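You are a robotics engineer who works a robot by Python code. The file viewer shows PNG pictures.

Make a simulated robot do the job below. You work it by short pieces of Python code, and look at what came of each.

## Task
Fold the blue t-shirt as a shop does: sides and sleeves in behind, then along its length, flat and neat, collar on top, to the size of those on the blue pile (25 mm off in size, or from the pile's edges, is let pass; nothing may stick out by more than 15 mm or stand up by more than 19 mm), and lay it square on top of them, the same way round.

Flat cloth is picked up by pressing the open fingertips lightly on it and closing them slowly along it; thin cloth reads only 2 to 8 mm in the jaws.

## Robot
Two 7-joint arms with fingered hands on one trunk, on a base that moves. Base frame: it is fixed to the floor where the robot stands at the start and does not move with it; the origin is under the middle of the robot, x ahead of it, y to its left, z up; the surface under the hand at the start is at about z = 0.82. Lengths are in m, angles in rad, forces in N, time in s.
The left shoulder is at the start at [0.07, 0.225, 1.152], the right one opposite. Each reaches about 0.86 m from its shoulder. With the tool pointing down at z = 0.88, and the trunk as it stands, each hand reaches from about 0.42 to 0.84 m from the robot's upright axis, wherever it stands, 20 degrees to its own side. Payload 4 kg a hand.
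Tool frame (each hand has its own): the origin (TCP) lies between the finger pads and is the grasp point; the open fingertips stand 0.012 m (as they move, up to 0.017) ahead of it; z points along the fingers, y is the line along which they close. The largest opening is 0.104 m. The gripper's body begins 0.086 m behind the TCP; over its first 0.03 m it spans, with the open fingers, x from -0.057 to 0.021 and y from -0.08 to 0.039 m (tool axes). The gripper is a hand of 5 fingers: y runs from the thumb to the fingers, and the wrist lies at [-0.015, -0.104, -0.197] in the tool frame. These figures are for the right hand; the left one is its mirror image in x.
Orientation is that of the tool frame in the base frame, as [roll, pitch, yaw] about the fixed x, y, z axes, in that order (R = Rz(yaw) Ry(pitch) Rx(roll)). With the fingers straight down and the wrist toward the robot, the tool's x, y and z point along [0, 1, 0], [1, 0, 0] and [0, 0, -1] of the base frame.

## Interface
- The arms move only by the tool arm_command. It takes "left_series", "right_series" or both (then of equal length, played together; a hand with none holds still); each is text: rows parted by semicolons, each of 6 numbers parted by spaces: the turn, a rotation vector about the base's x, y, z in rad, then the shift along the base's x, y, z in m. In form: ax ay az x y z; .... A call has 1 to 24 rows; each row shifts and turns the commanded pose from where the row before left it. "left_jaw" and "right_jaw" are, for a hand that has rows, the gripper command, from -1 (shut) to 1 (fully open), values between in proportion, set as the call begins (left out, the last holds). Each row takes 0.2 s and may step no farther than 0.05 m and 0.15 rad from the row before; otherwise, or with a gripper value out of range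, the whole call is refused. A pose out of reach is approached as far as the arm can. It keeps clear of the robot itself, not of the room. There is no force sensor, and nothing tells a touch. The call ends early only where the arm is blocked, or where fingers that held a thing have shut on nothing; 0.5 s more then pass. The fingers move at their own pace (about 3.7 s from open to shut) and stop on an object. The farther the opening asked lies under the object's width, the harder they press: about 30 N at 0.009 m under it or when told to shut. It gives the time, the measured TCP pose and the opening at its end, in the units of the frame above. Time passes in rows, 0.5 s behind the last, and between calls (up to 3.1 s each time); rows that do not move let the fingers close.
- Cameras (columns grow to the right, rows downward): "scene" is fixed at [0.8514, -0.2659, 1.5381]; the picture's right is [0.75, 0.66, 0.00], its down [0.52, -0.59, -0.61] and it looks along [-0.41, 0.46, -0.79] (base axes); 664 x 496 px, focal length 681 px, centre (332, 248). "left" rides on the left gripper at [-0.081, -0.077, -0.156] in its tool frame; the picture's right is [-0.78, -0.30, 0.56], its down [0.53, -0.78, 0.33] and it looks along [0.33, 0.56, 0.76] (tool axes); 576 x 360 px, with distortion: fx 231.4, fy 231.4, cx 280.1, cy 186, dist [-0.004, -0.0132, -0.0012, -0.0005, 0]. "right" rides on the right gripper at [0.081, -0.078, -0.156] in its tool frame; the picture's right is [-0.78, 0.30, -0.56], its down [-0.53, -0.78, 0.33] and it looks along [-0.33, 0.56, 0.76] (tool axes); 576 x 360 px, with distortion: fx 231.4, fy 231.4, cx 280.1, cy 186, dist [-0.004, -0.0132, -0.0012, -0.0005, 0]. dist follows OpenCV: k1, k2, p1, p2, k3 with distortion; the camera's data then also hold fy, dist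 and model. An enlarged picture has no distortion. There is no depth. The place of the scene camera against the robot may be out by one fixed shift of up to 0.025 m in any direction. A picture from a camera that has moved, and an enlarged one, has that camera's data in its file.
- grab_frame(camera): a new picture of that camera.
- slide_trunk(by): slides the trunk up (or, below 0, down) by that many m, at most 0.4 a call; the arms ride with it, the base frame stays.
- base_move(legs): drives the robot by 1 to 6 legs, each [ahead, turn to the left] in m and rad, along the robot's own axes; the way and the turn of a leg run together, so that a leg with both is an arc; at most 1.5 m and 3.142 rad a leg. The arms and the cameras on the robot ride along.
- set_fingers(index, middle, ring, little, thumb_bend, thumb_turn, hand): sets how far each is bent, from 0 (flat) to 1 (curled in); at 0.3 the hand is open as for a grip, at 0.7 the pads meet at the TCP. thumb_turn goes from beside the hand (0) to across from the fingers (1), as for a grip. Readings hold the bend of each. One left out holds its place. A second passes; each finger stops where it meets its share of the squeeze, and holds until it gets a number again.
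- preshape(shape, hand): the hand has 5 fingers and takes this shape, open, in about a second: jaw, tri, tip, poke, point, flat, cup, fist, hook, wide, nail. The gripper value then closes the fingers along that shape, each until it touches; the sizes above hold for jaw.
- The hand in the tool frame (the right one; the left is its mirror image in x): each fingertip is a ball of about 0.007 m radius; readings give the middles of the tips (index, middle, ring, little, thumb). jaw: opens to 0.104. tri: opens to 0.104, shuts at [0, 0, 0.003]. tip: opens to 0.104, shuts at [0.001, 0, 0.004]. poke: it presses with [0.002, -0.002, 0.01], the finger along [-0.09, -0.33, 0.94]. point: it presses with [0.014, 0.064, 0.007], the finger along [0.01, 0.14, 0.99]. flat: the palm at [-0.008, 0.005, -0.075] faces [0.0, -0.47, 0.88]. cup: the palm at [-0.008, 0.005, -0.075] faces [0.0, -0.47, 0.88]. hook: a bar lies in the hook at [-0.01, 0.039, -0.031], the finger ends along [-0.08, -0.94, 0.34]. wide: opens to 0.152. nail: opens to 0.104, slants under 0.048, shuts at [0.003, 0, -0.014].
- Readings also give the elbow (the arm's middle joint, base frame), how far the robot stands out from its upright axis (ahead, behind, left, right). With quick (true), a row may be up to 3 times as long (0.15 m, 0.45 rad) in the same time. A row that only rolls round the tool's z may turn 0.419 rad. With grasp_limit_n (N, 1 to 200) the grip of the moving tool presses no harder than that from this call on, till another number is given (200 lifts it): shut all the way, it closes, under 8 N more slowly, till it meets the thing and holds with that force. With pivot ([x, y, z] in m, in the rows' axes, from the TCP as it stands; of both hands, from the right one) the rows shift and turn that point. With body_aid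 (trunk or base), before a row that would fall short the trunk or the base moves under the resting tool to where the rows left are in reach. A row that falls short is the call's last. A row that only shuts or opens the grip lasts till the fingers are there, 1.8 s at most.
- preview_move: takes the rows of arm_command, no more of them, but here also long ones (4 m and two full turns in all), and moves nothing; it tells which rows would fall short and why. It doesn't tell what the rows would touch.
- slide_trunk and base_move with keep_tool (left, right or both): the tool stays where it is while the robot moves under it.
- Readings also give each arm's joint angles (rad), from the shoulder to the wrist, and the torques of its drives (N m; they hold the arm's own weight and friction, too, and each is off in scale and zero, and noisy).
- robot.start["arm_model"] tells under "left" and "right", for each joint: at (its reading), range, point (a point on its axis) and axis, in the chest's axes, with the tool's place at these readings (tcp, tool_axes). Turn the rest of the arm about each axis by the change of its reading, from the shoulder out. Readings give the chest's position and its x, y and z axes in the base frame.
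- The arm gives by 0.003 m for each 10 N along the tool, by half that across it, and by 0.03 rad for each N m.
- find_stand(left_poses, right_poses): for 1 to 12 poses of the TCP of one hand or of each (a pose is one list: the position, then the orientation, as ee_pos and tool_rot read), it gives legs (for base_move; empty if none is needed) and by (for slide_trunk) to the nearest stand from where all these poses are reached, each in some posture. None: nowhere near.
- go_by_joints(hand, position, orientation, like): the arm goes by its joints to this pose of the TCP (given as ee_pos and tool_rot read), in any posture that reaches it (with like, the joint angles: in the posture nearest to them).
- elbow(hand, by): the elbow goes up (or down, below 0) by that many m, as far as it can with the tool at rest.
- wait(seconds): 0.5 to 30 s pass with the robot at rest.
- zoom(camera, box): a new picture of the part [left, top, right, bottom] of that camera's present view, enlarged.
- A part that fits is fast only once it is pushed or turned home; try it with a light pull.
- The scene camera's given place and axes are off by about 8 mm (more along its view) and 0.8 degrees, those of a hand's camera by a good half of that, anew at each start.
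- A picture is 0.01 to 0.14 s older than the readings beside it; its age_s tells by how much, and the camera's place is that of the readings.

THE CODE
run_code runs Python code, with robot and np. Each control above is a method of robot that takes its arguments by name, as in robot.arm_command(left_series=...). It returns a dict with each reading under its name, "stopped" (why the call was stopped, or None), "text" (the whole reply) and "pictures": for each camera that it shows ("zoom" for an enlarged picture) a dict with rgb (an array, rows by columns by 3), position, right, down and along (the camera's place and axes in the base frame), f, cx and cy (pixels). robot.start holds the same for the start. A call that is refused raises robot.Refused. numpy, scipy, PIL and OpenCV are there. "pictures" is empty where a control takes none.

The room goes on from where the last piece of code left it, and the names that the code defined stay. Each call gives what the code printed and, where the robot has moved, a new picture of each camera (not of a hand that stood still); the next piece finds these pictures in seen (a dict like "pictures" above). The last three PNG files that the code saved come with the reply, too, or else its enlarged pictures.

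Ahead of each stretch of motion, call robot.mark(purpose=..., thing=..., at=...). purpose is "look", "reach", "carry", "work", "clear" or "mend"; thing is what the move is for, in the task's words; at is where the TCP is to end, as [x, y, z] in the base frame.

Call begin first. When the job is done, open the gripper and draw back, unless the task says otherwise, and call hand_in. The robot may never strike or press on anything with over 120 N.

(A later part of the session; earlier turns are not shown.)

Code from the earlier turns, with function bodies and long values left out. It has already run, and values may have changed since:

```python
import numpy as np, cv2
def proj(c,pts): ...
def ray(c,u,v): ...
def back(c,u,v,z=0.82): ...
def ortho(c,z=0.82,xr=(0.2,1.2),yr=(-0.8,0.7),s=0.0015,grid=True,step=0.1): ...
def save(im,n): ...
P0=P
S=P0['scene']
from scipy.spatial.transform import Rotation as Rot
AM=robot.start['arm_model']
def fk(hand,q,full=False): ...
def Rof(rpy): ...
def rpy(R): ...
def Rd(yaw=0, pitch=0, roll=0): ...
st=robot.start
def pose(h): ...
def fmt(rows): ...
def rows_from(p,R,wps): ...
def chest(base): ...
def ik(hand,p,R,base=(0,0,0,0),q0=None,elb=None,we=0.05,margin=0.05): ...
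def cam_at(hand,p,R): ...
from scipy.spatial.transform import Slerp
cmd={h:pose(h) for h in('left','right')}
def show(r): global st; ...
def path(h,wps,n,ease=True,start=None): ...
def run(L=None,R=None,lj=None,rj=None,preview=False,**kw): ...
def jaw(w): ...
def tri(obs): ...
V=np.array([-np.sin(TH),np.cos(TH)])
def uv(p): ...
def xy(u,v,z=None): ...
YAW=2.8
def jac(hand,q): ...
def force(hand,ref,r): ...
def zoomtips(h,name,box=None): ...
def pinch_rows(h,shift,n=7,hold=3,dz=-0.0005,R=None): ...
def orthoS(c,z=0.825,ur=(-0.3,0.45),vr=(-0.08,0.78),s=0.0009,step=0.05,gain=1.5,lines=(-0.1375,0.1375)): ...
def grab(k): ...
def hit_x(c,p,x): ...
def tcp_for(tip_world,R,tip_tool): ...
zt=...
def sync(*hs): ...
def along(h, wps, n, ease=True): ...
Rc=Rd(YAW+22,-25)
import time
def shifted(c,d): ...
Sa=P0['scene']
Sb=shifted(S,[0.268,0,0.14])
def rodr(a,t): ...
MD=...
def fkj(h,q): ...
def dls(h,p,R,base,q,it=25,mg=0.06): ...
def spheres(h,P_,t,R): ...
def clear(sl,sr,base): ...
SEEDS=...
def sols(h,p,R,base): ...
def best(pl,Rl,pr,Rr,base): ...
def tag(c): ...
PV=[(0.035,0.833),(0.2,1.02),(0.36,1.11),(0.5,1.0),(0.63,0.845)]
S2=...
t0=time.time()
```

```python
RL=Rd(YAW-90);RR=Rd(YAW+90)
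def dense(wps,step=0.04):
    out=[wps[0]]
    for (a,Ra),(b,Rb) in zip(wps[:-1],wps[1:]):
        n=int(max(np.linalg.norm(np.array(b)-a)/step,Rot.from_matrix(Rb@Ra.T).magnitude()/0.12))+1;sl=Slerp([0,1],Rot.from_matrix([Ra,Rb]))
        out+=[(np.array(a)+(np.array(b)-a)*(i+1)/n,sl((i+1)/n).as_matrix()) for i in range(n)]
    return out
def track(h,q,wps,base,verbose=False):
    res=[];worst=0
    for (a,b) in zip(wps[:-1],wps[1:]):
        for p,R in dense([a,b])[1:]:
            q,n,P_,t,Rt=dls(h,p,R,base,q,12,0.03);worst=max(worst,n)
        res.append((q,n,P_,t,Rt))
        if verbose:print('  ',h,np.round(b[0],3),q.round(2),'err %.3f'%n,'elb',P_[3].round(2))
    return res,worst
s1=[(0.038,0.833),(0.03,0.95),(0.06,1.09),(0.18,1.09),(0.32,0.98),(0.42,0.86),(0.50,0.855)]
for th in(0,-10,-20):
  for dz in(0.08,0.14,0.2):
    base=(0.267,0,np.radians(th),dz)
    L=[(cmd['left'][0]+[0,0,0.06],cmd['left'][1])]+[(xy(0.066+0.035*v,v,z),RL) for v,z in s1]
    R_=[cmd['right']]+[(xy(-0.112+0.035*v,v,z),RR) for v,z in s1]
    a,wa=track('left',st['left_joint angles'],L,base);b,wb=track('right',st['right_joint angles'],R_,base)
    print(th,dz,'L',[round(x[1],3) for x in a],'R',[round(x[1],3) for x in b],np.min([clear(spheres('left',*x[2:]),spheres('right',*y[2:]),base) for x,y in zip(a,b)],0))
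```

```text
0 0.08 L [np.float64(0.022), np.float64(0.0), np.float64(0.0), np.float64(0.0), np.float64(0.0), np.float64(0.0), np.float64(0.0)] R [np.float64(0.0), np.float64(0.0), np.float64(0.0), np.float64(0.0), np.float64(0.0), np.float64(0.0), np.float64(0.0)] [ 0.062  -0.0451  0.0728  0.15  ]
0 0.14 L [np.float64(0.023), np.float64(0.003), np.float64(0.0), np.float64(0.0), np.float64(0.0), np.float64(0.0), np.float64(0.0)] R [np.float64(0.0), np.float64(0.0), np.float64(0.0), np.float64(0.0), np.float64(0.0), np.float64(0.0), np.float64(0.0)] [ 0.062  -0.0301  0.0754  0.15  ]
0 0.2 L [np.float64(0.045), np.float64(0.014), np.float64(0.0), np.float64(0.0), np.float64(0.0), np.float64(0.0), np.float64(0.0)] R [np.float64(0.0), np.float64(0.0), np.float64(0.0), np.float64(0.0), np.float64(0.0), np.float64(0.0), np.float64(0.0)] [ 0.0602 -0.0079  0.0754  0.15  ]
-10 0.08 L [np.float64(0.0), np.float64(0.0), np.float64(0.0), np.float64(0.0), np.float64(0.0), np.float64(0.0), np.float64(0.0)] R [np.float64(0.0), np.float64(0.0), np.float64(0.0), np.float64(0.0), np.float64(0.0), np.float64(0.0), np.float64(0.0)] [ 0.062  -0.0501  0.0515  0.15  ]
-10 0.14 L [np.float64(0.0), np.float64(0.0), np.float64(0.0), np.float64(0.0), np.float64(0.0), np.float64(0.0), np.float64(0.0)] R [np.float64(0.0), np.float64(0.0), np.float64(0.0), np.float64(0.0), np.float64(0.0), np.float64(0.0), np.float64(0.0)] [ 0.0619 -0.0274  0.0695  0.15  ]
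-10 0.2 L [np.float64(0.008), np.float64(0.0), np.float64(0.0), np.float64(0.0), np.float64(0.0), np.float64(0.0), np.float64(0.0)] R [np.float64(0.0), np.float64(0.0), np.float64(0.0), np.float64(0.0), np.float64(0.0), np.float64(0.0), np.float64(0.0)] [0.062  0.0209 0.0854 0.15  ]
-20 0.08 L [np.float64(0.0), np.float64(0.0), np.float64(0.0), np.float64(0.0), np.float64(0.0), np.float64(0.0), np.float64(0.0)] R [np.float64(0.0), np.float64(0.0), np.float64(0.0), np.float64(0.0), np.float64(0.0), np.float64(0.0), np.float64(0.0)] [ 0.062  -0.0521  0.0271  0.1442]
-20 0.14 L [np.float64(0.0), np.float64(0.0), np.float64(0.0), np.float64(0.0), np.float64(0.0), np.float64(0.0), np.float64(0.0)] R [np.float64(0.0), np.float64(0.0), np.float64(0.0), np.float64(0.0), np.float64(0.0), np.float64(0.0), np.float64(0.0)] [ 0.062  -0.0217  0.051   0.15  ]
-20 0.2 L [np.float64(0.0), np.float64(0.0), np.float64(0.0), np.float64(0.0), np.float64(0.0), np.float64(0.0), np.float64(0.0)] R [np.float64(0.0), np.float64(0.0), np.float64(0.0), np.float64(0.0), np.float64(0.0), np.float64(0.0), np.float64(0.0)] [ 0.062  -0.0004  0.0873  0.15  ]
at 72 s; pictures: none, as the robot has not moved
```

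```python
def evalplan(x0,y0,th1,th2,dz,fw=0.0,verbose=False):
    b1=(x0,y0,np.radians(th1),dz);b2=(x0+fw*np.cos(np.radians(th2)),y0+fw*np.sin(np.radians(th2)),np.radians(th2),dz)
    tl,Rl=fk('left',st['left_joint angles']);tr,Rr=fk('right',st['right_joint angles']);c,Rc=chest(b1)
    s1=[(0.038,0.833),(0.02,0.95),(0.03,1.11),(0.16,1.09),(0.29,0.98),(0.39,0.86),(0.47,0.855),(0.40,0.84),(0.30,1.0),(0.12,1.17)]
    L=[(Rc@tl+c+[0,0,0.06],Rc@Rl)]+[(xy(0.066+0.035*v,v,z),RL) for v,z in s1]+[(np.array([0.66,-0.27,1.21]),RL)]
    R_=[(Rc@tr+c,Rc@Rr)]+[(xy(-0.112+0.035*v,v,z),RR) for v,z in s1]+[(np.array([0.48,-0.28,1.21]),RR)]
    a,wa=track('left',st['left_joint angles'],L,b1,verbose);b,wb=track('right',st['right_joint angles'],R_,b1,verbose)
    cl1=np.min([clear(spheres('left',*x[2:]),spheres('right',*y[2:]),b1) for x,y in zip(a,b)],0)
    ql,qr=a[-1][0],b[-1][0]
    for f in np.linspace(0,1,10):
        bb=tuple(np.array(b1)+(np.array(b2)-np.array(b1))*f)
        ql=dls('left',*L[-1],bb,ql,12,0.03)[0];qr=dls('right',*R_[-1],bb,qr,12,0.03)[0]
    L2=[L[-1],(np.array([0.60,-0.40,1.19]),RL),(np.array([0.61,-0.55,1.06]),Rd(-86,-10)),(np.array([0.62,-0.65,0.90]),Rd(-86,-20)),(np.array([0.625,-0.75,0.90]),Rd(-86,15))]
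    R2=[R_[-1],(np.array([0.41,-0.415,1.19]),RR),(np.array([0.42,-0.565,1.06]),Rd(94,10)),(np.array([0.43,-0.665,0.90]),Rd(94,20)),(np.array([0.435,-0.765,0.90]),Rd(94,-15))]
    a2,wa2=track('left',ql,L2,b2,verbose);b2_,wb2=track('right',qr,R2,b2,verbose)
    cl2=np.min([clear(spheres('left',*x[2:]),spheres('right',*y[2:]),b2) for x,y in zip(a2,b2_)],0)
    f=lambda r:[int(x[1]*1000) for x in r]
    print((x0,y0,th1,th2,dz,fw),'L',f(a),f(a2),'R',f(b),f(b2_),cl1.round(2),cl2.round(2))
for args in[(0.24,-0.17,-5,-55,0.14),(0.24,-0.17,0,-50,0.14),(0.24,-0.2,5,-50,0.14),(0.22,-0.2,0,-50,0.14),(0.24,-0.2,0,-45,0.1)]:evalplan(*args)
evalplan(0.24,-0.2,0,-50,0.14,verbose=True)
```

```text
(0.24, -0.17, -5, -55, 0.14, 0.0) L [0, 0, 0, 0, 0, 0, 0, 0, 0, 0, 0] [0, 35, 205, 242] R [0, 0, 0, 0, 0, 0, 83, 0, 0, 0, 20] [0, 0, 4, 0] [0.05 0.13 0.02 0.15] [0.07 0.45 0.11 0.17]
(0.24, -0.17, 0, -50, 0.14, 0.0) L [0, 0, 0, 0, 0, 0, 0, 0, 0, 0, 0] [0, 0, 0, 0] R [0, 0, 0, 0, 0, 0, 6, 0, 0, 0, 19] [0, 0, 0, 0] [0.05 0.14 0.02 0.15] [0.07 0.51 0.12 0.17]
(0.24, -0.2, 5, -50, 0.14, 0.0) L [0, 0, 0, 0, 0, 0, 0, 0, 0, 0, 0] [0, 0, 0, 0] R [0, 0, 0, 0, 0, 0, 7, 0, 0, 0, 43] [0, 0, 0, 0] [0.03 0.18 0.02 0.15] [0.07 0.53 0.09 0.17]
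(0.22, -0.2, 0, -50, 0.14, 0.0) L [0, 0, 0, 0, 0, 0, 0, 0, 0, 0, 0] [0, 73, 247, 286] R [0, 0, 0, 0, 0, 0, 106, 0, 0, 0, 21] [0, 0, 0, 0] [0.05 0.18 0.03 0.15] [0.07 0.44 0.11 0.17]
(0.24, -0.2, 0, -45, 0.1, 0.0) L [0, 0, 0, 0, 0, 0, 0, 0, 0, 0, 0] [0, 0, 0, 0] R [1, 0, 0, 0, 0, 0, 66, 0, 0, 0, 0] [0, 0, 0, 0] [ 0.06  0.16 -0.01  0.15] [0.07 0.52 0.09 0.17]
   left [ 0.779 -0.271  0.833] [ 0.84  0.1  -1.1   1.02  1.27 -1.01 -0.91] err 0.000 elb [0.56 0.04 1.08]
   left [ 0.779 -0.289  0.95 ] [ 0.98  0.13 -1.08  1.25  1.27 -1.18 -0.65] err 0.000 elb [0.59 0.05 1.12]
   left [ 0.779 -0.279  1.11 ] [ 1.21  0.15 -0.97  1.38  1.38 -1.42 -0.47] err 0.000 elb [0.62 0.06 1.19]
   left [ 0.777 -0.149  1.09 ] [ 1.1   0.46 -0.87  1.56  1.49 -1.48 -0.61] err 0.000 elb [0.59 0.16 1.17]
   left [ 0.776 -0.019  0.98 ] [ 0.85  0.71 -0.81  1.51  1.56 -1.38 -0.98] err 0.000 elb [0.51 0.23 1.13]
   left [0.774 0.081 0.86 ] [ 0.7   0.75 -0.79  1.19  1.63 -1.3  -1.43] err 0.000 elb [0.48 0.24 1.11]
   left [0.773 0.161 0.855] [ 0.72  0.79 -0.75  0.99  1.69 -1.39 -1.64] err 0.000 elb [0.48 0.25 1.12]
   left [0.774 0.091 0.84 ] [ 0.69  0.73 -0.79  1.11  1.63 -1.29 -1.49] err 0.000 elb [0.48 0.23 1.1 ]
   left [ 0.776 -0.009  1.   ] [ 0.88  0.74 -0.8   1.53  1.59 -1.41 -0.97] err 0.000 elb [0.51 0.24 1.14]
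   left [ 0.778 -0.189  1.17 ] [ 1.28  0.35 -0.87  1.5   1.53 -1.55 -0.48] err 0.000 elb [0.62 0.12 1.21]
   left [ 0.66 -0.27  1.21] [ 1.33  0.23 -0.91  1.83  1.49 -1.56 -0.03] err 0.000 elb [0.63 0.08 1.23]
   right [ 0.601 -0.28   0.833] [ 1.57  0.5  -2.52  1.89  1.35 -0.05 -0.23] err 0.003 elb [ 0.6  -0.57  1.27]
   right [ 0.602 -0.298  0.95 ] [ 1.82  0.74 -2.4   2.13  1.81 -0.31 -0.62] err 0.000 elb [ 0.56 -0.64  1.34]
   right [ 0.602 -0.288  1.11 ] [ 2.14  0.86 -2.17  2.25  2.14 -0.66 -0.61] err 0.000 elb [ 0.51 -0.66  1.41]
   right [ 0.6   -0.158  1.09 ] [ 2.12  0.36 -2.16  2.11  2.05 -0.38 -0.26] err 0.000 elb [ 0.58 -0.53  1.45]
   right [ 0.598 -0.028  0.98 ] [ 1.97 -0.21 -2.33  1.75  1.97 -0.08 -0.  ] err 0.000 elb [ 0.61 -0.34  1.4 ]
   right [0.597 0.072 0.86 ] [ 1.38 -0.36 -2.18  1.2   1.63 -0.36 -0.04] err 0.000 elb [ 0.61 -0.29  1.22]
   right [0.595 0.152 0.855] [ 0.74 -0.37 -1.31  0.9   0.85 -0.95 -0.38] err 0.076 elb [ 0.57 -0.29  1.14]
   right [0.596 0.082 0.84 ] [ 0.89 -0.26 -1.58  1.1   1.08 -0.8  -0.29] err 0.000 elb [ 0.55 -0.32  1.09]
   right [ 0.598 -0.018  1.   ] [ 1.12  0.07 -1.42  1.74  1.15 -1.1  -0.02] err 0.000 elb [ 0.61 -0.43  1.15]
   right [ 0.6   -0.198  1.17 ] [ 1.34  0.55 -1.05  2.14  1.66 -1.36 -0.06] err 0.000 elb [ 0.6  -0.58  1.24]
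   right [ 0.48 -0.28  1.21] [ 1.42  0.78 -0.83  2.46  1.99 -1.41  0.11] err 0.021 elb [ 0.55 -0.65  1.27]
   left [ 0.6  -0.4   1.19] [ 1.09  0.87 -0.59  2.44  1.37 -1.71  0.67] err 0.000 elb [ 0.78 -0.11  1.2 ]
   left [ 0.61 -0.55  1.06] [ 1.04  0.5  -0.98  1.9   0.96 -1.58  0.5 ] err 0.000 elb [ 0.74 -0.22  1.15]
   left [ 0.62 -0.65  0.9 ] [ 1.02  0.14 -1.14  1.11  0.87 -1.31  0.22] err 0.000 elb [ 0.66 -0.31  1.13]
   left [ 0.625 -0.75   0.9  ] [ 0.88  0.14 -1.09  1.1   0.58 -0.65  0.29] err 0.000 elb [ 0.65 -0.29  1.09]
   right [ 0.41  -0.415  1.19 ] [ 1.33  0.36 -0.99  2.1   2.07 -1.62 -0.67] err 0.000 elb [ 0.23 -0.7   1.23]
   right [ 0.42  -0.565  1.06 ] [ 1.04  0.59 -1.    1.7   2.   -1.78 -1.37] err 0.000 elb [ 0.14 -0.7   1.16]
   right [ 0.43  -0.665  0.9  ] [ 0.98  0.38 -1.09  0.83  1.86 -1.91 -2.08] err 0.000 elb [ 0.2  -0.67  1.12]
   right [ 0.435 -0.765  0.9  ] [ 1.07  0.52 -1.2   1.11  1.49 -1.63 -1.99] err 0.000 elb [ 0.17 -0.69  1.16]
(0.24, -0.2, 0, -50, 0.14, 0.0) L [0, 0, 0, 0, 0, 0, 0, 0, 0, 0, 0] [0, 0, 0, 0] R [2, 0, 0, 0, 0, 0, 75, 0, 0, 0, 21] [0, 0, 0, 0] [0.05 0.17 0.01 0.15] [0.07 0.53 0.09 0.17]
at 72 s; pictures: none, as the robot has not moved
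```

```python
sync()
pL=cmd['left'][0]+[0.03,-0.01,0.095]
robot.mark(purpose='clear',thing='far sleeve of the blue t-shirt',at=list(pL))
r=run(along('left',[(cmd['left'][0]+[0,0,0.035],Rc),(pL,Rd(10,-5))],6),None)
Lv=grab('left');Sv=grab('scene')
save(orthoS(Lv,0.833,ur=(-0.2,0.2),vr=(0.1,0.75),s=0.0007,gain=1.6),'o3.png')
robot.mark(purpose='reach',thing='hem corners of the blue t-shirt',at=list(xy(0.066,0.038,0.9)))
r=robot.base_move(legs=[[-0.20,0],[0,-0.775],[0.243,0],[0,0.81]])
st=r;cmd={h:pose(h) for h in('left','right')};show(r)
save(orthoS(grab('scene'),0.83,gain=1.8),'o1.png')
```

```text
Traceback (most recent call last):
  File "code49", line 5, in <module>
    r=run(along('left',[(cmd['left'][0]+[0,0,0.035],Rc),(pL,Rd(10,-5))],6),None)
  File "code8", line 36, in run
    r=robot.arm_command(**a,**kw)
Refused: row 4 steps farther than a row can; nothing moved
at 72 s; pictures: scene
```

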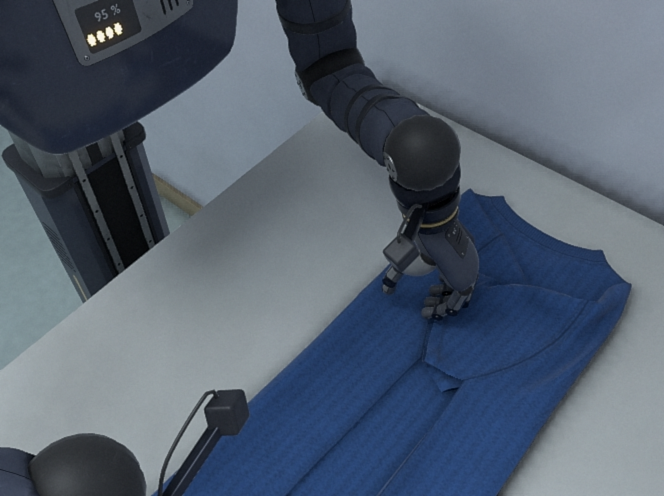

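```python
robot.mark(purpose='clear',thing='far sleeve of the blue t-shirt',at=list(pL))
r=run(along('left',[(cmd['left'][0]+[0,0,0.04],Rd(20,-18)),(pL,Rd(10,-5))],7),None)
Lv=grab('left');Sv=grab('scene')
save(orthoS(Lv,0.833,ur=(-0.2,0.2),vr=(0.1,0.75),s=0.0007,gain=1.6),'o3.png')
cl=zt('left','z1.png',[120,60,420,300],1.8);cs=zt('scene','z2.png',[400,180,640,420],1.7)
```

```text
t 73.7 stopped None
left [0.6538 0.1255 0.9543] cmd err [0.0008 0.     0.0005] rot [-3.053, -0.004, 1.75] w 0.0409 elb [0.396, 0.31, 0.978]
   q [0.131, 0.293, -0.602, 2.358, -0.096, -1.911, 0.782] tq [7.17, 0.84, 1.26, 3.85, -0.55, 0.63, 0.03]
right [ 0.7504 -0.251   0.9304] cmd err [0.0001 0.0001 0.    ] rot [-3.054, -0.002, 1.62] w 0.0413 elb [0.508, -0.507, 1.262]
   q [1.44, 1.08, -1.95, 2.059, 0.677, -0.937, 1.306] tq [11.76, 1.14, 6.2, 1.99, -0.56, 0.08, -0.07]
base [0.2674, -0.0016, 0.001] chest [0.2684, -0.0, 1.2922] out [0.55, 0.27, 0.38, 0.58]
at 74 s; pictures: scene, left, o3.png, z1.png, z2.png
```

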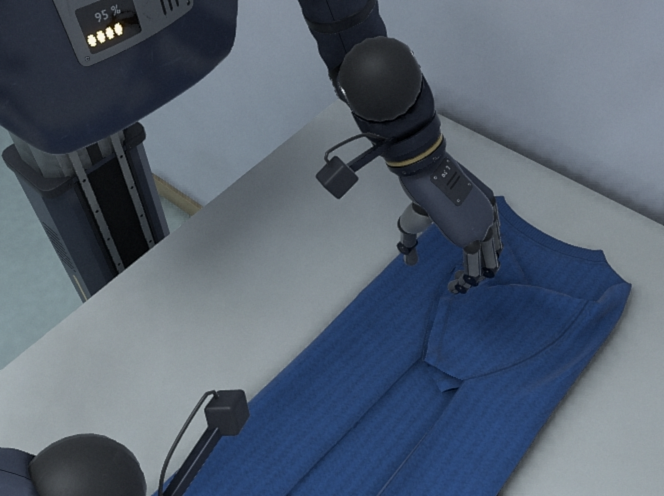

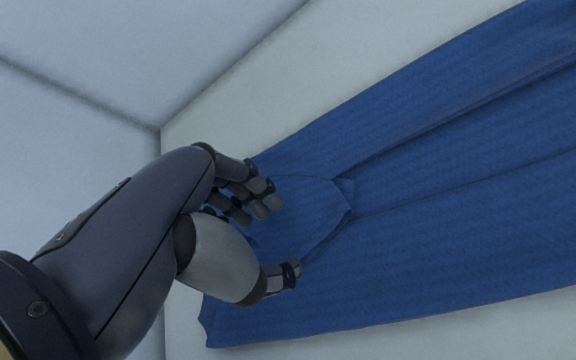

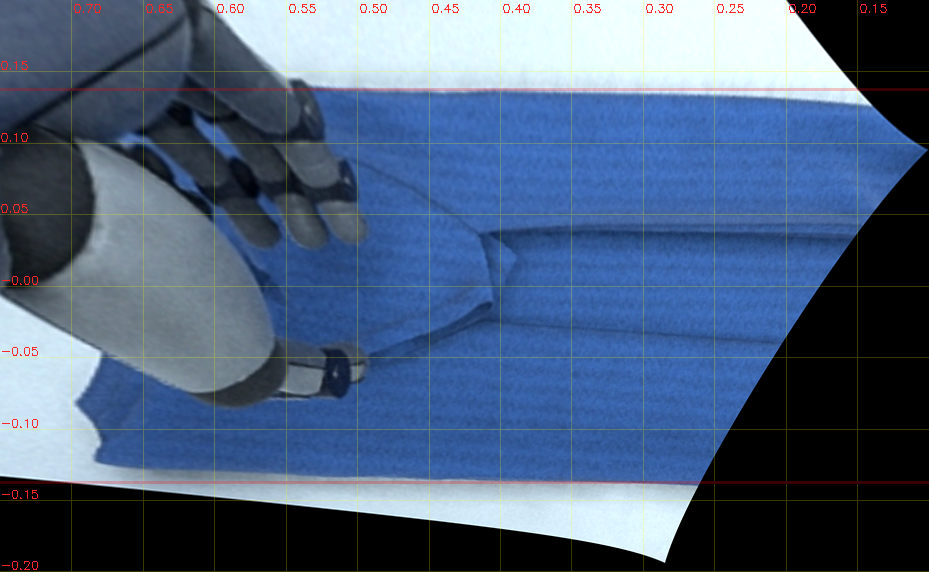

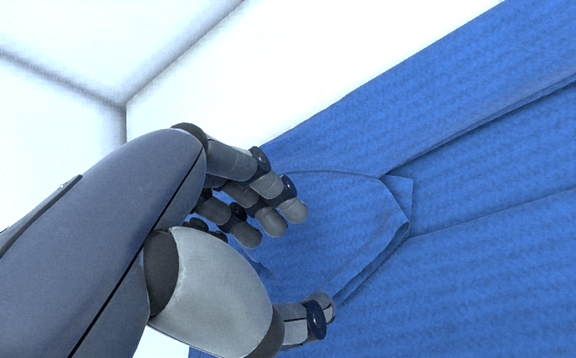

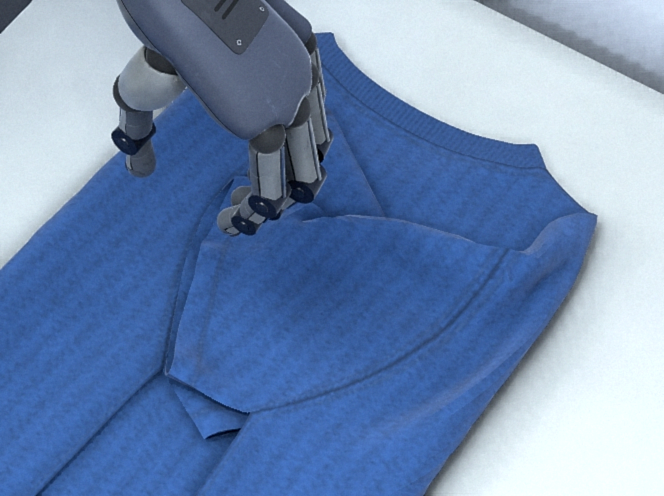

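```python
robot.mark(purpose='reach',thing='hem corners of the blue t-shirt',at=list(xy(0.066,0.038,0.9)))
r=robot.base_move(legs=[[-0.20,0],[0,-0.775],[0.243,0],[0,0.81]])
st=r;cmd={h:pose(h) for h in('left','right')};show(r)
save(orthoS(grab('scene'),0.83,gain=1.8),'o1.png')
Rv=grab('right');Lv=grab('left')
save(orthoS(Lv,0.83,ur=(-0.2,0.2),vr=(-0.05,0.75),s=0.0008,gain=1.6),'o3.png')
save(orthoS(Rv,0.83,ur=(-0.3,0.2),vr=(-0.4,0.3),s=0.0008,gain=1.8),'o2.png')
```

```text
t 81.1 stopped None
left [ 0.6227 -0.0311  0.9541] cmd err [0. 0. 0.] rot [-3.053, -0.003, 1.783] w 0.0409 elb [0.36, 0.144, 0.976]
   q [0.133, 0.29, -0.6, 2.361, -0.096, -1.916, 0.782] tq [7.74, 1.69, 1.43, 3.77, -0.45, 0.69, 0.08]
right [ 0.732  -0.4037  0.9301] cmd err [0. 0. 0.] rot [-3.054, -0.002, 1.653] w 0.0413 elb [0.499, -0.667, 1.265]
   q [1.468, 1.075, -1.979, 2.061, 0.681, -0.93, 1.316] tq [11.75, 1.75, 6.1, 1.84, -0.58, 0.09, -0.02]
base [0.2429, -0.1675, 0.029] chest [0.2419, -0.1688, 1.2905] out [0.55, 0.27, 0.38, 0.58]
at 81 s; pictures: scene, right, left, o1.png, o3.png, o2.png
```

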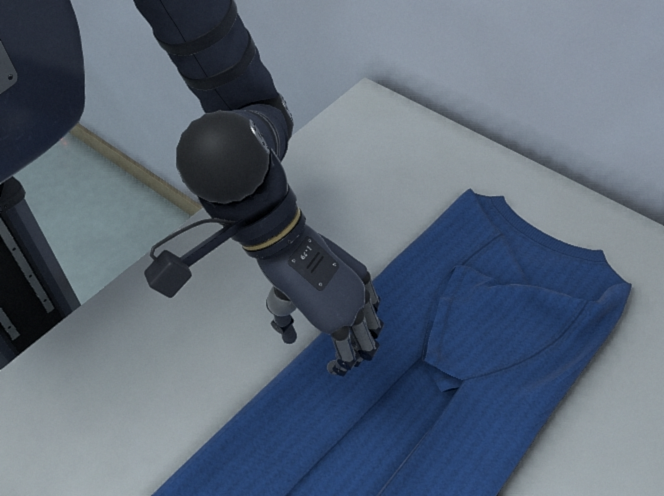

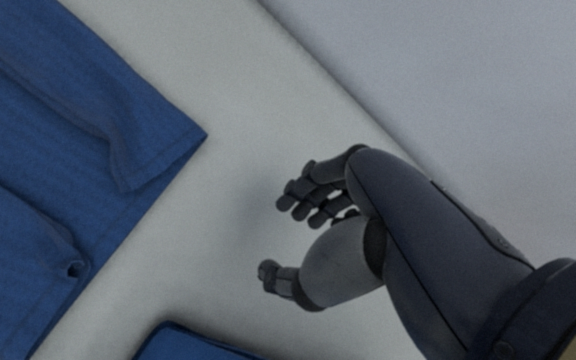

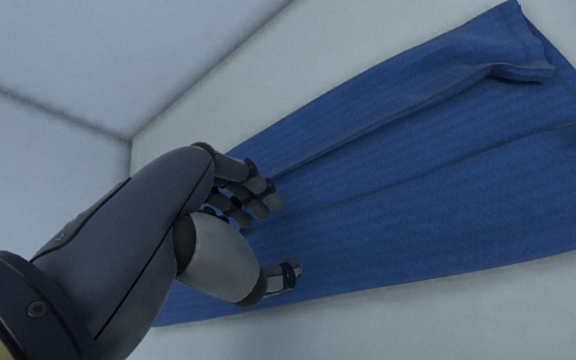

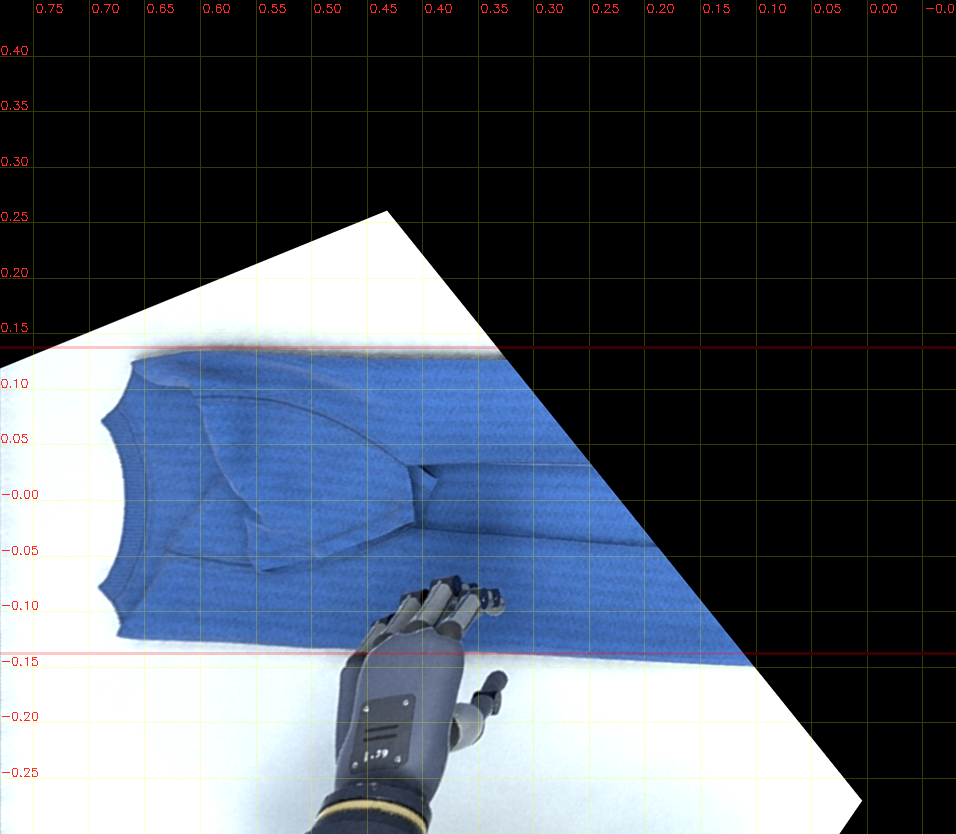

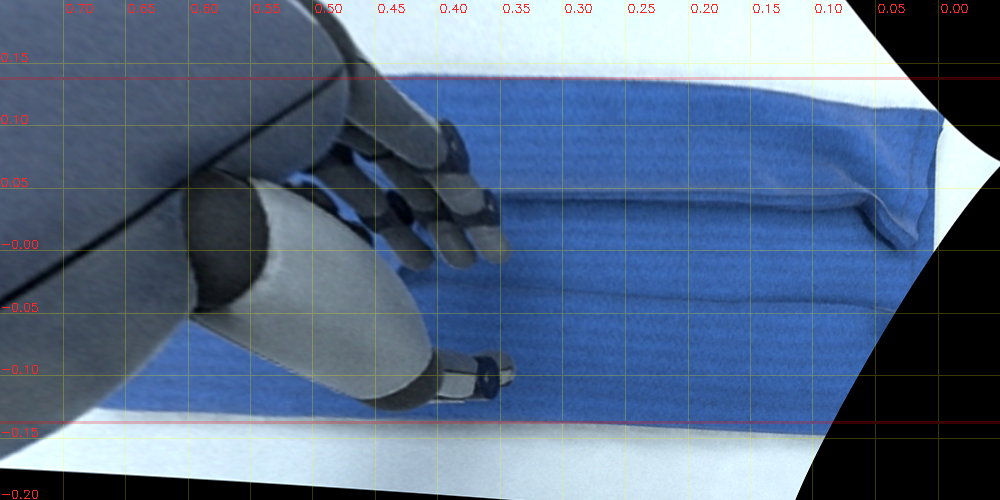

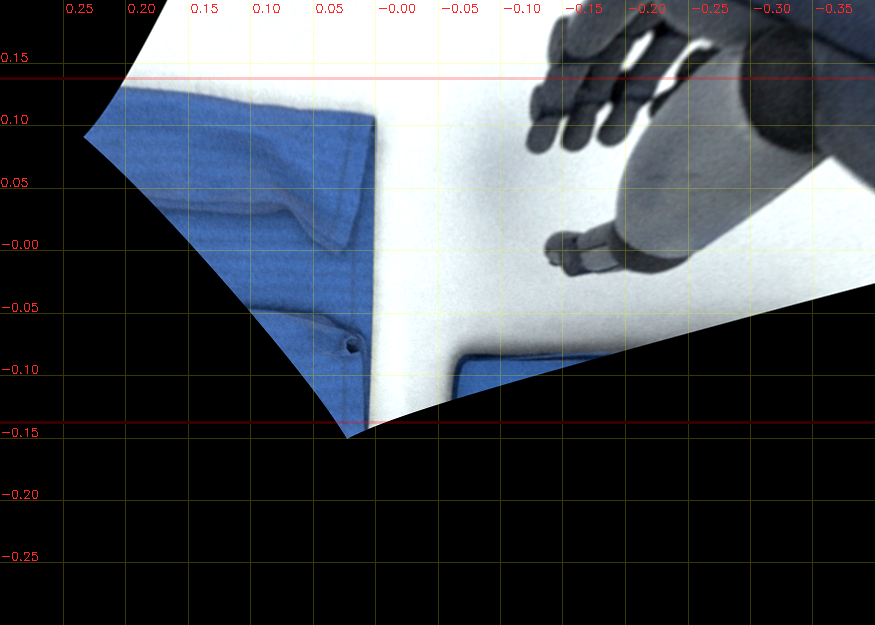

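```python
def curbase(): return (st['chest position'][0],st['chest position'][1],st['robot x, y, heading'][2],st['chest position'][2]-1.1515)
s1=[(0.04,0.88),(0.04,0.833),(0.02,0.95),(0.0,1.11),(0.13,1.10),(0.27,0.98),(0.39,0.86),(0.46,0.855),(0.39,0.84),(0.30,1.0),(0.12,1.17)]
L=[(np.array([0.72,-0.12,0.95]),Rd(-40))]+[(xy(0.066+0.035*v,v,z),RL) for v,z in s1]
R_=[(np.array([0.64,-0.36,0.94]),Rd(50))]+[(xy(-0.112+0.035*v,v,z),RR) for v,z in s1]
run(L,R_,preview=True)
b=curbase()
a_,_=track('left',st['left_joint angles'],[cmd['left']]+L,b,True);b_,_=track('right',st['right_joint angles'],[cmd['right']]+R_,b,True)
print(np.array([clear(spheres('left',*x[2:]),spheres('right',*y[2:]),b) for x,y in zip(a_,b_)]).round(2))
cr=zt('right','z3.png',[0,170,200,330],2.2)
```

```text
right hand would fall short: row 9 (row 9: the arm would meet the robot's body; short by 0.003 m and 0.0 rad; another posture of the arm reaches the last pose; with body_aid the robot looks for a place from which the rows are in reach)
left fingertips at the last pose, as now bent (base frame): [[0.773, -0.216, 1.166], [0.79, -0.216, 1.166], [0.807, -0.215, 1.169], [0.822, -0.216, 1.182], [0.777, -0.161, 1.167]]
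right fingertips at the last pose, as now bent (base frame): [[0.593, -0.171, 1.166], [0.61, -0.169, 1.167], [0.626, -0.17, 1.17], [0.641, -0.166, 1.182], [0.601, -0.226, 1.167]]
   left [ 0.72 -0.12  0.95] [ 0.44  0.32 -0.66  1.98  0.52 -1.44  0.11] err 0.000 elb [0.45 0.16 1.01]
   left [ 0.779 -0.269  0.88 ] [ 0.8  -0.05 -0.87  1.05  1.03 -1.2  -0.86] err 0.000 elb [0.55 0.03 1.07]
   left [ 0.779 -0.269  0.833] [ 0.77 -0.08 -0.87  0.91  1.04 -1.11 -0.98] err 0.000 elb [0.54 0.02 1.06]
   left [ 0.779 -0.289  0.95 ] [ 0.88 -0.07 -0.86  1.14  1.03 -1.31 -0.73] err 0.000 elb [0.57 0.03 1.09]
   left [ 0.78  -0.309  1.11 ] [ 1.13 -0.15 -0.77  1.2   1.1  -1.54 -0.53] err 0.000 elb [0.61 0.   1.17]
   left [ 0.778 -0.179  1.1  ] [ 1.02  0.14 -0.66  1.48  1.21 -1.66 -0.59] err 0.000 elb [0.59 0.1  1.13]
   left [ 0.776 -0.039  0.98 ] [ 0.75  0.43 -0.57  1.51  1.28 -1.57 -0.93] err 0.000 elb [0.52 0.19 1.08]
   left [0.774 0.081 0.86 ] [ 0.6   0.55 -0.51  1.22  1.34 -1.45 -1.37] err 0.000 elb [0.48 0.23 1.06]
   left [0.773 0.151 0.855] [ 0.62  0.62 -0.47  1.08  1.4  -1.5  -1.54] err 0.000 elb [0.47 0.25 1.08]
   left [0.774 0.081 0.84 ] [ 0.59  0.53 -0.52  1.16  1.34 -1.42 -1.42] err 0.000 elb [0.48 0.22 1.06]
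   left [ 0.776 -0.009  1.   ] [ 0.76  0.49 -0.53  1.52  1.33 -1.62 -0.94] err 0.000 elb [0.52 0.21 1.09]
   left [ 0.778 -0.189  1.17 ] [ 1.17  0.1  -0.65  1.43  1.27 -1.73 -0.51] err 0.000 elb [0.61 0.09 1.18]
   right [ 0.64 -0.36  0.94] [ 1.6   1.22 -2.2   2.25  0.82 -0.51  0.53] err 0.000 elb [ 0.46 -0.69  1.28]
   right [ 0.601 -0.278  0.88 ] [ 1.66  0.73 -2.47  2.04  1.72 -0.19 -0.66] err 0.000 elb [ 0.58 -0.6   1.3 ]
   right [ 0.601 -0.278  0.833] [ 1.52  0.7  -2.44  1.92  1.73 -0.15 -0.73] err 0.000 elb [ 0.58 -0.59  1.26]
   right [ 0.602 -0.298  0.95 ] [ 1.83  0.91 -2.41  2.17  1.85 -0.38 -0.76] err 0.000 elb [ 0.54 -0.64  1.33]
   right [ 0.602 -0.318  1.11 ] [ 2.21  1.12 -2.25  2.27  2.17 -0.82 -0.77] err 0.000 elb [ 0.46 -0.68  1.38]
   right [ 0.6   -0.188  1.1  ] [ 2.16  0.62 -2.2   2.23  2.07 -0.47 -0.39] err 0.000 elb [ 0.56 -0.56  1.43]
   right [ 0.598 -0.048  0.98 ] [ 2.08 -0.14 -2.47  1.92  1.94  0.08  0.03] err 0.000 elb [ 0.61 -0.32  1.44]
   right [0.597 0.072 0.86 ] [ 1.57 -0.37 -2.4   1.36  1.61 -0.13  0.22] err 0.000 elb [ 0.62 -0.25  1.28]
   right [0.596 0.142 0.855] [ 1.19 -0.37 -1.96  1.04  1.45 -0.54 -0.12] err 0.000 elb [ 0.59 -0.25  1.17]
   right [0.597 0.072 0.84 ] [ 1.24 -0.17 -2.03  1.31  1.3  -0.47  0.05] err 0.000 elb [ 0.62 -0.31  1.18]
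   right [ 0.598 -0.018  1.   ] [ 1.59  0.16 -1.89  1.86  1.38 -0.63  0.2 ] err 0.000 elb [ 0.65 -0.42  1.29]
   right [ 0.6   -0.198  1.17 ] [ 1.89  0.79 -1.65  2.21  1.98 -0.92 -0.24] err 0.000 elb [ 0.56 -0.61  1.37]
[[0.19 0.26 0.11 0.12]
 [0.06 0.36 0.11 0.18]
 [0.06 0.37 0.1  0.15]
 [0.06 0.37 0.11 0.2 ]
 [0.06 0.37 0.12 0.27]
 [0.06 0.32 0.1  0.24]
 [0.06 0.23 0.1  0.19]
 [0.06 0.19 0.11 0.17]
 [0.06 0.17 0.13 0.17]
 [0.06 0.2  0.12 0.16]
 [0.06 0.21 0.1  0.2 ]
 [0.06 0.34 0.1  0.28]]
at 81 s; pictures: scene, z3.png
```

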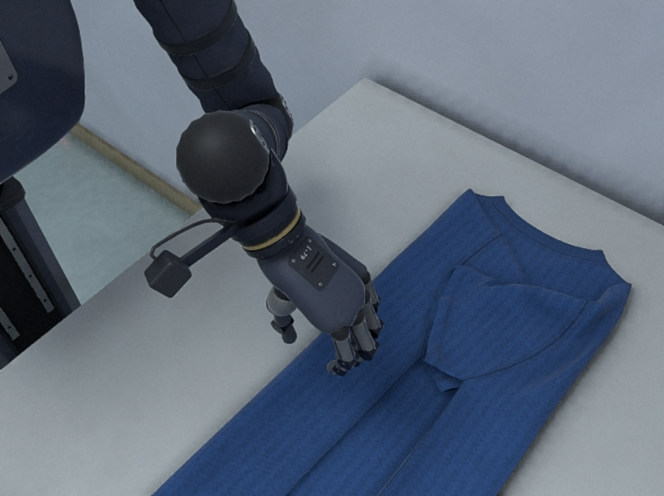

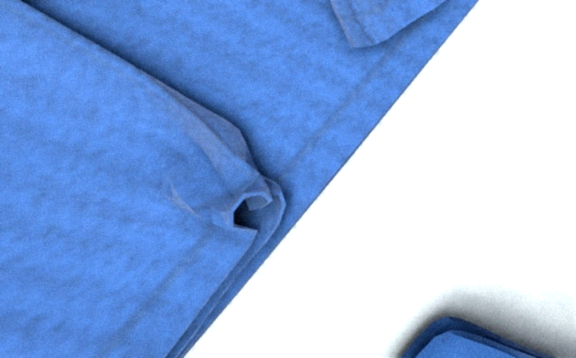

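```python
gL=xy(0.068,0.043);gR=xy(-0.114,0.042)
wl=along('left',[(np.array([0.70,-0.11,0.95]),Rd(-22,-3)),(np.array([0.765,-0.215,0.92]),Rd(-62)),([*gL,0.858],RL)],18)
wr=along('right',[(np.array([0.67,-0.375,0.94]),Rd(35,-3)),(np.array([0.615,-0.315,0.915]),Rd(70)),([*gR,0.858],RR)],18)
pv=run(wl,wr,preview=True)
if 'every row' in pv['text']:
    robot.mark(purpose='reach',thing='hem corners of the blue t-shirt',at=[*gR,0.858])
    r=run(wl,wr,lj=jaw(0.05),rj=jaw(0.05))
    Rv=grab('right');Lv=grab('left')
    save(orthoS(Lv,0.828,ur=(-0.2,0.2),vr=(-0.1,0.3),s=0.0006,gain=1.6),'o3.png')
    save(orthoS(Rv,0.828,ur=(-0.25,0.15),vr=(-0.1,0.3),s=0.0006,gain=1.8),'o2.png')
```

```text
every row is in reach
left fingertips at the last pose, as now bent (base frame): [[0.775, -0.293, 0.854], [0.792, -0.293, 0.854], [0.809, -0.292, 0.857], [0.824, -0.293, 0.87], [0.778, -0.238, 0.855]]
right fingertips at the last pose, as now bent (base frame): [[0.59, -0.249, 0.854], [0.607, -0.248, 0.855], [0.623, -0.248, 0.858], [0.638, -0.244, 0.87], [0.599, -0.304, 0.855]]
t 85.1 stopped None
left [ 0.7799 -0.2668  0.8581] cmd err [ 0.0003 -0.0006  0.0001] rot [3.142, -0.002, 0.045] w 0.0492 elb [0.551, 0.037, 1.071]
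   q [0.808, -0.04, -0.932, 0.993, 1.089, -1.136, -0.902] tq [20.24, -2.24, 3.19, 4.07, 0.58, 0.62, 0.03]
right [ 0.5983 -0.2763  0.8585] cmd err [ 0.0004 -0.0002  0.0005] rot [-3.14, 0.003, -3.098] w 0.0492 elb [0.546, -0.625, 1.2331]
   q [1.367, 0.866, -2.147, 2.004, 1.477, -0.393, -0.579] tq [12.37, 1.82, 5.06, 3.66, 0.03, 0.52, -0.01]
base [0.2429, -0.1675, 0.029] chest [0.2423, -0.1689, 1.2899] out [0.6, 0.27, 0.31, 0.54]
at 85 s; pictures: scene, right, left, o3.png, o2.png
```

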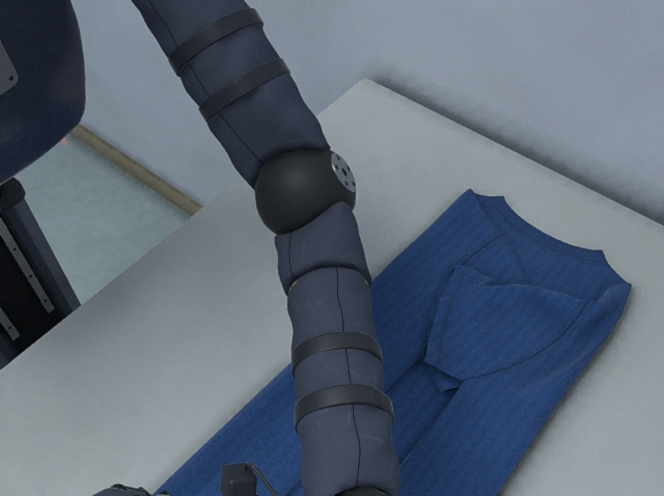

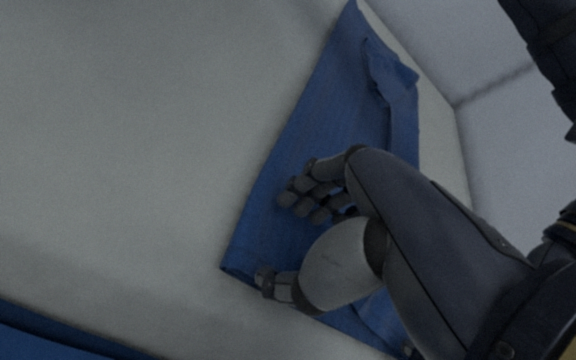

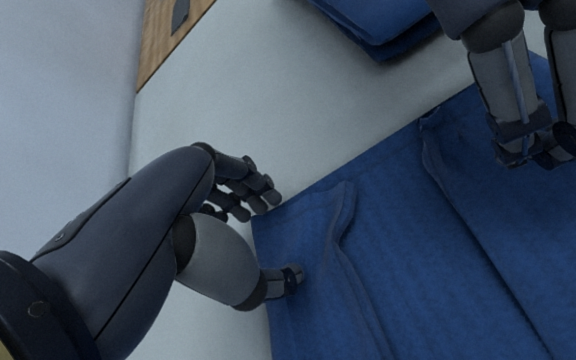

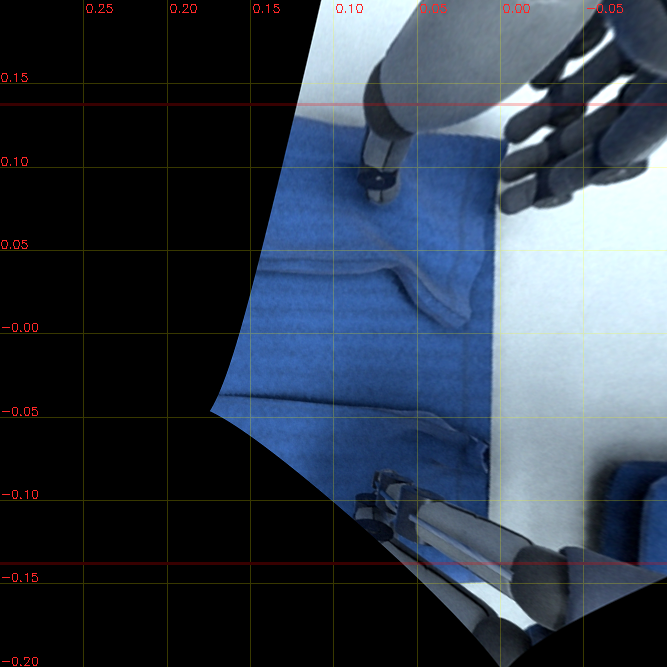

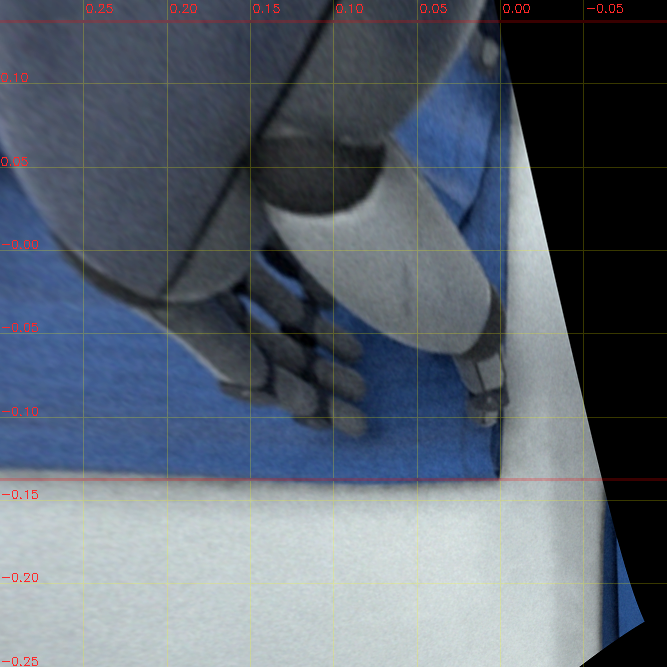

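```python
sync()
robot.mark(purpose='reach',thing='hem corners of the blue t-shirt',at=[*gR,0.832])
RLg=Rd(YAW-90,0.3);RRg=Rd(YAW+90,-0.3)
r=run(path('left',[([*gL,0.832],RLg)],4),path('right',[([*gR,0.832],RRg)],4))
r=run(pinch_rows('left',V*0.008,n=8,hold=3),pinch_rows('right',V*0.010,n=8,hold=3),lj=-1,rj=-1)
for h in('left','right'):print(h,r[h+'_fingertips'])
pL=xy(0.069,0.048,0.885);pR=xy(-0.116,0.048,0.885)
robot.mark(purpose='work',thing='hem half of the blue t-shirt',at=list(pR))
r=run(path('left',[(pL,RL)],5),path('right',[(pR,RR)],5))
cl=zt('left','z1.png',[180,60,576,330],1.8);cr=zt('right','z2.png',[150,140,430,340],2.2)
```

```text
t 86.5 stopped None
left [ 0.7794 -0.2667  0.8347] cmd err [-0.0002 -0.0005  0.0027] rot [3.133, -0.002, 0.049] w 0.0495 elb [0.557, 0.041, 1.078]
   q [0.841, -0.026, -1.054, 0.913, 1.216, -1.026, -0.941] tq [16.17, -1.61, 2.36, 2.16, 0.2, 0.34, -0.05]
right [ 0.5975 -0.275   0.8348] cmd err [-0.0004  0.0011  0.0028] rot [3.14, 0.005, -3.091] w 0.0502 elb [0.55, -0.617, 1.22]
   q [1.312, 0.833, -2.154, 1.939, 1.491, -0.351, -0.63] tq [9.41, 1.92, 2.56, 2.36, -0.08, -0.16, -0.05]
base [0.2429, -0.1675, 0.029] chest [0.2407, -0.1686, 1.2904] out [0.6, 0.27, 0.31, 0.54]
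t 89.2 stopped None
left [ 0.7783 -0.259   0.8357] cmd err [-0.0009 -0.0008  0.0042] rot [3.131, -0.002, 0.049] w 0.0 elb [0.556, 0.048, 1.076]
   q [0.834, -0.003, -1.051, 0.942, 1.216, -1.033, -0.937] tq [16.01, -1.04, 2.03, 1.5, 0.07, 0.16, -0.16]
right [ 0.5968 -0.2651  0.8351] cmd err [-0.0006  0.001   0.0036] rot [3.141, 0.007, -3.091] w 0.001 elb [0.555, -0.611, 1.217]
   q [1.307, 0.808, -2.143, 1.941, 1.436, -0.354, -0.562] tq [10.01, 1.92, 2.67, 2.5, -0.08, -0.14, -0.04]
base [0.2429, -0.1675, 0.029] chest [0.2404, -0.1683, 1.2902] out [0.6, 0.27, 0.31, 0.53]
left [[-0.0065, 0.0049, 0.005], [0.0129, 0.0029, 0.0039], [0.027, -0.0004, 0.0003], [0.0433, 0.0025, -0.012], [0.0009, -0.0131, 0.0042]]
right [[0.0066, 0.0049, 0.0045], [-0.0102, 0.0044, 0.004], [-0.0285, 0.0009, 0.0019], [-0.0417, 0.0021, -0.0113], [0.0001, -0.0133, 0.0019]]
t 90.6 stopped None
left [ 0.7794 -0.2603  0.8854] cmd err [-0.001   0.0009  0.0004] rot [-3.142, 0.004, 0.049] w 0.0 elb [0.566, 0.06, 1.088]
   q [0.881, 0.031, -1.038, 1.079, 1.197, -1.127, -0.81] tq [20.83, -1.9, 5.05, 3.85, 0.57, 0.64, -0.05]
right [ 0.5944 -0.271   0.8847] cmd err [-0.0012 -0.0008 -0.0003] rot [-3.14, 0.002, -3.091] w 0.0 elb [0.543, -0.63, 1.243]
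   q [1.403, 0.89, -2.114, 2.07, 1.457, -0.449, -0.524] tq [11.96, 1.29, 5.26, 3.16, 0.28, 0.4, -0.07]
base [0.2429, -0.1675, 0.029] chest [0.2416, -0.1691, 1.2902] out [0.6, 0.27, 0.31, 0.55]
at 91 s; pictures: scene, right, left, z1.png, z2.png
```

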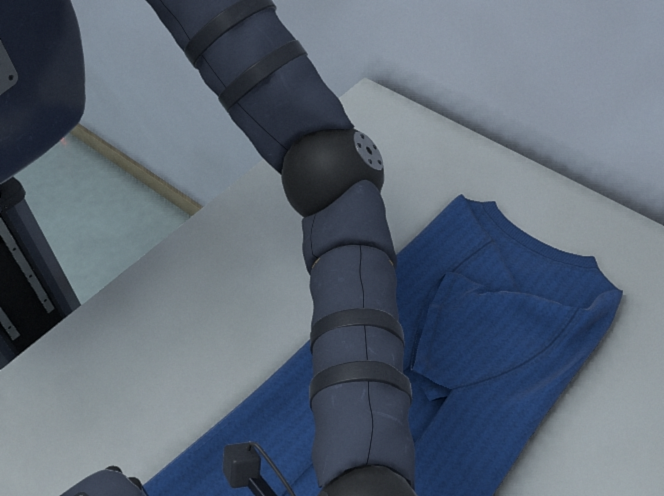

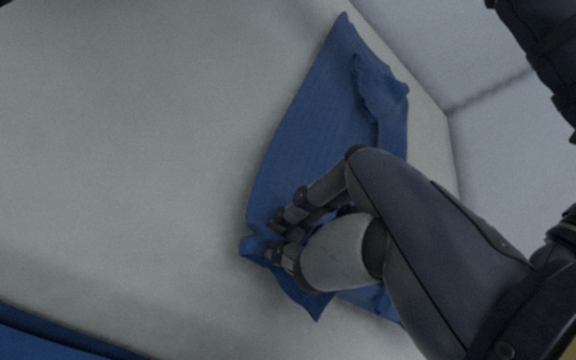

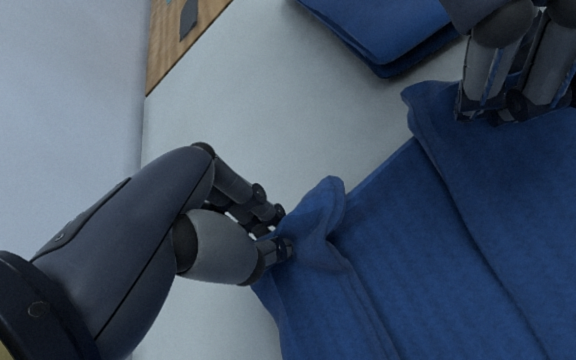

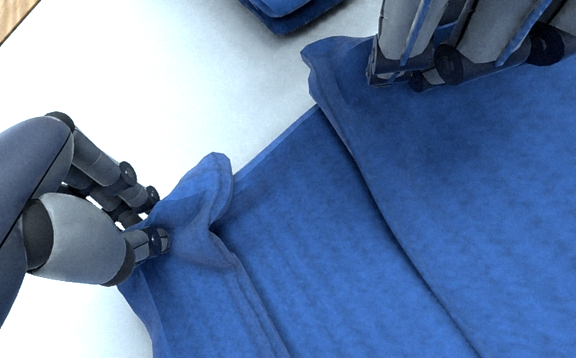

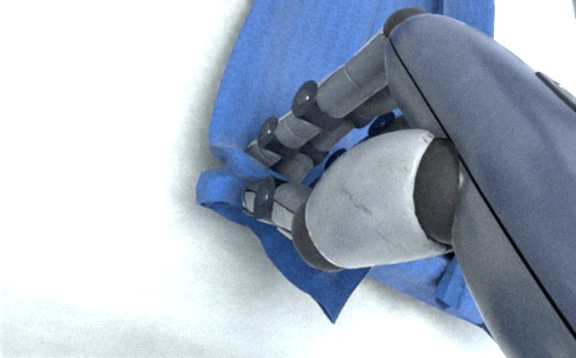

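```python
cl=zt('left','z1.png',[240,70,500,300],2.0);cr=zt('right','z2.png',[225,205,415,340],2.6)
cs=zt('scene','z3.png',[40,380,300,496],1.8)
```

```text
at 91 s; pictures: z1.png, z2.png, z3.png
```

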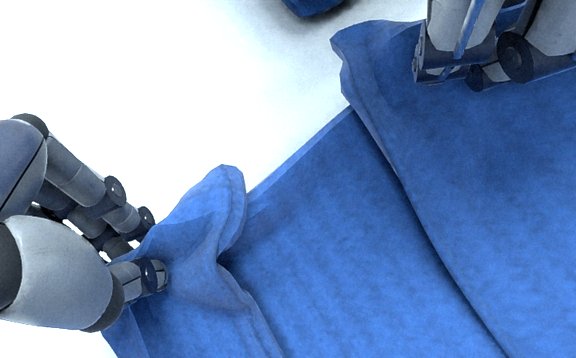

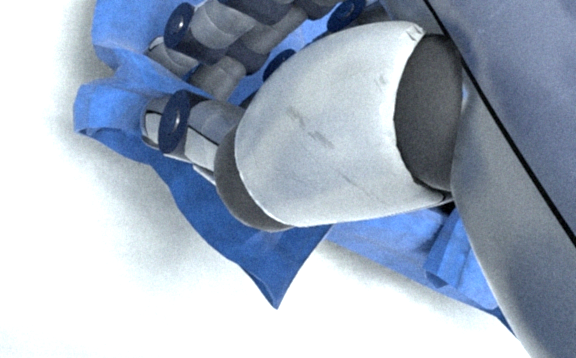

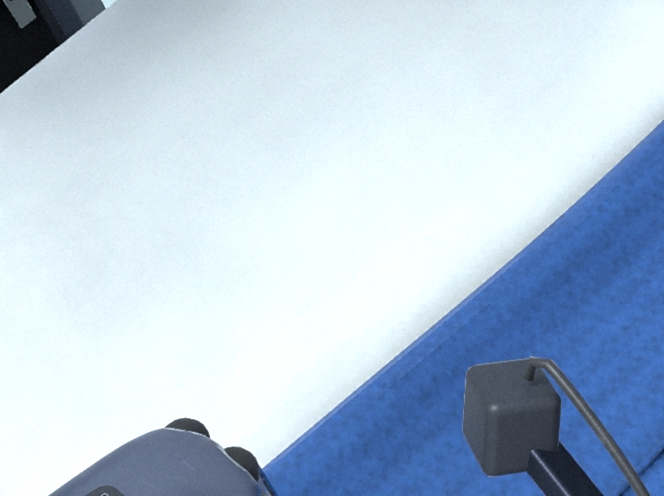

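```python
for n,a,b in [('near flap corner',(332,37),(277,307)),('far flap corner',(222,165),(432,285))]:
    p,e=tri([(cl,a),(cr,b)]);print(n,uv(p),round(p[2],4),e)
n_=np.cross(ray(cr,335,246),ray(cr,480,308))
for a in[(250,193),(300,150),(348,109)]:
    d=ray(cl,*a);p0=np.array(cl['position']);t=(np.array(cr['position'])-p0)@n_/(d@n_);p=p0+t*d;print(uv(p),p[2])
```

```text
near flap corner [-0.062  -0.0014] 0.8839 [array([-8.5, -2.3]), array([ -7.1, -14.3])]
far flap corner [0.0145 0.0267] 0.8803 [array([-2.9, -1.2]), array([-3.2, -4.2])]
[0.0127 0.0336] 0.8448150941223654
[-0.0234  0.0296] 0.8509599134327379
[-0.0537  0.0262] 0.8559447082488302
at 91 s; pictures: none, as the robot has not moved
```

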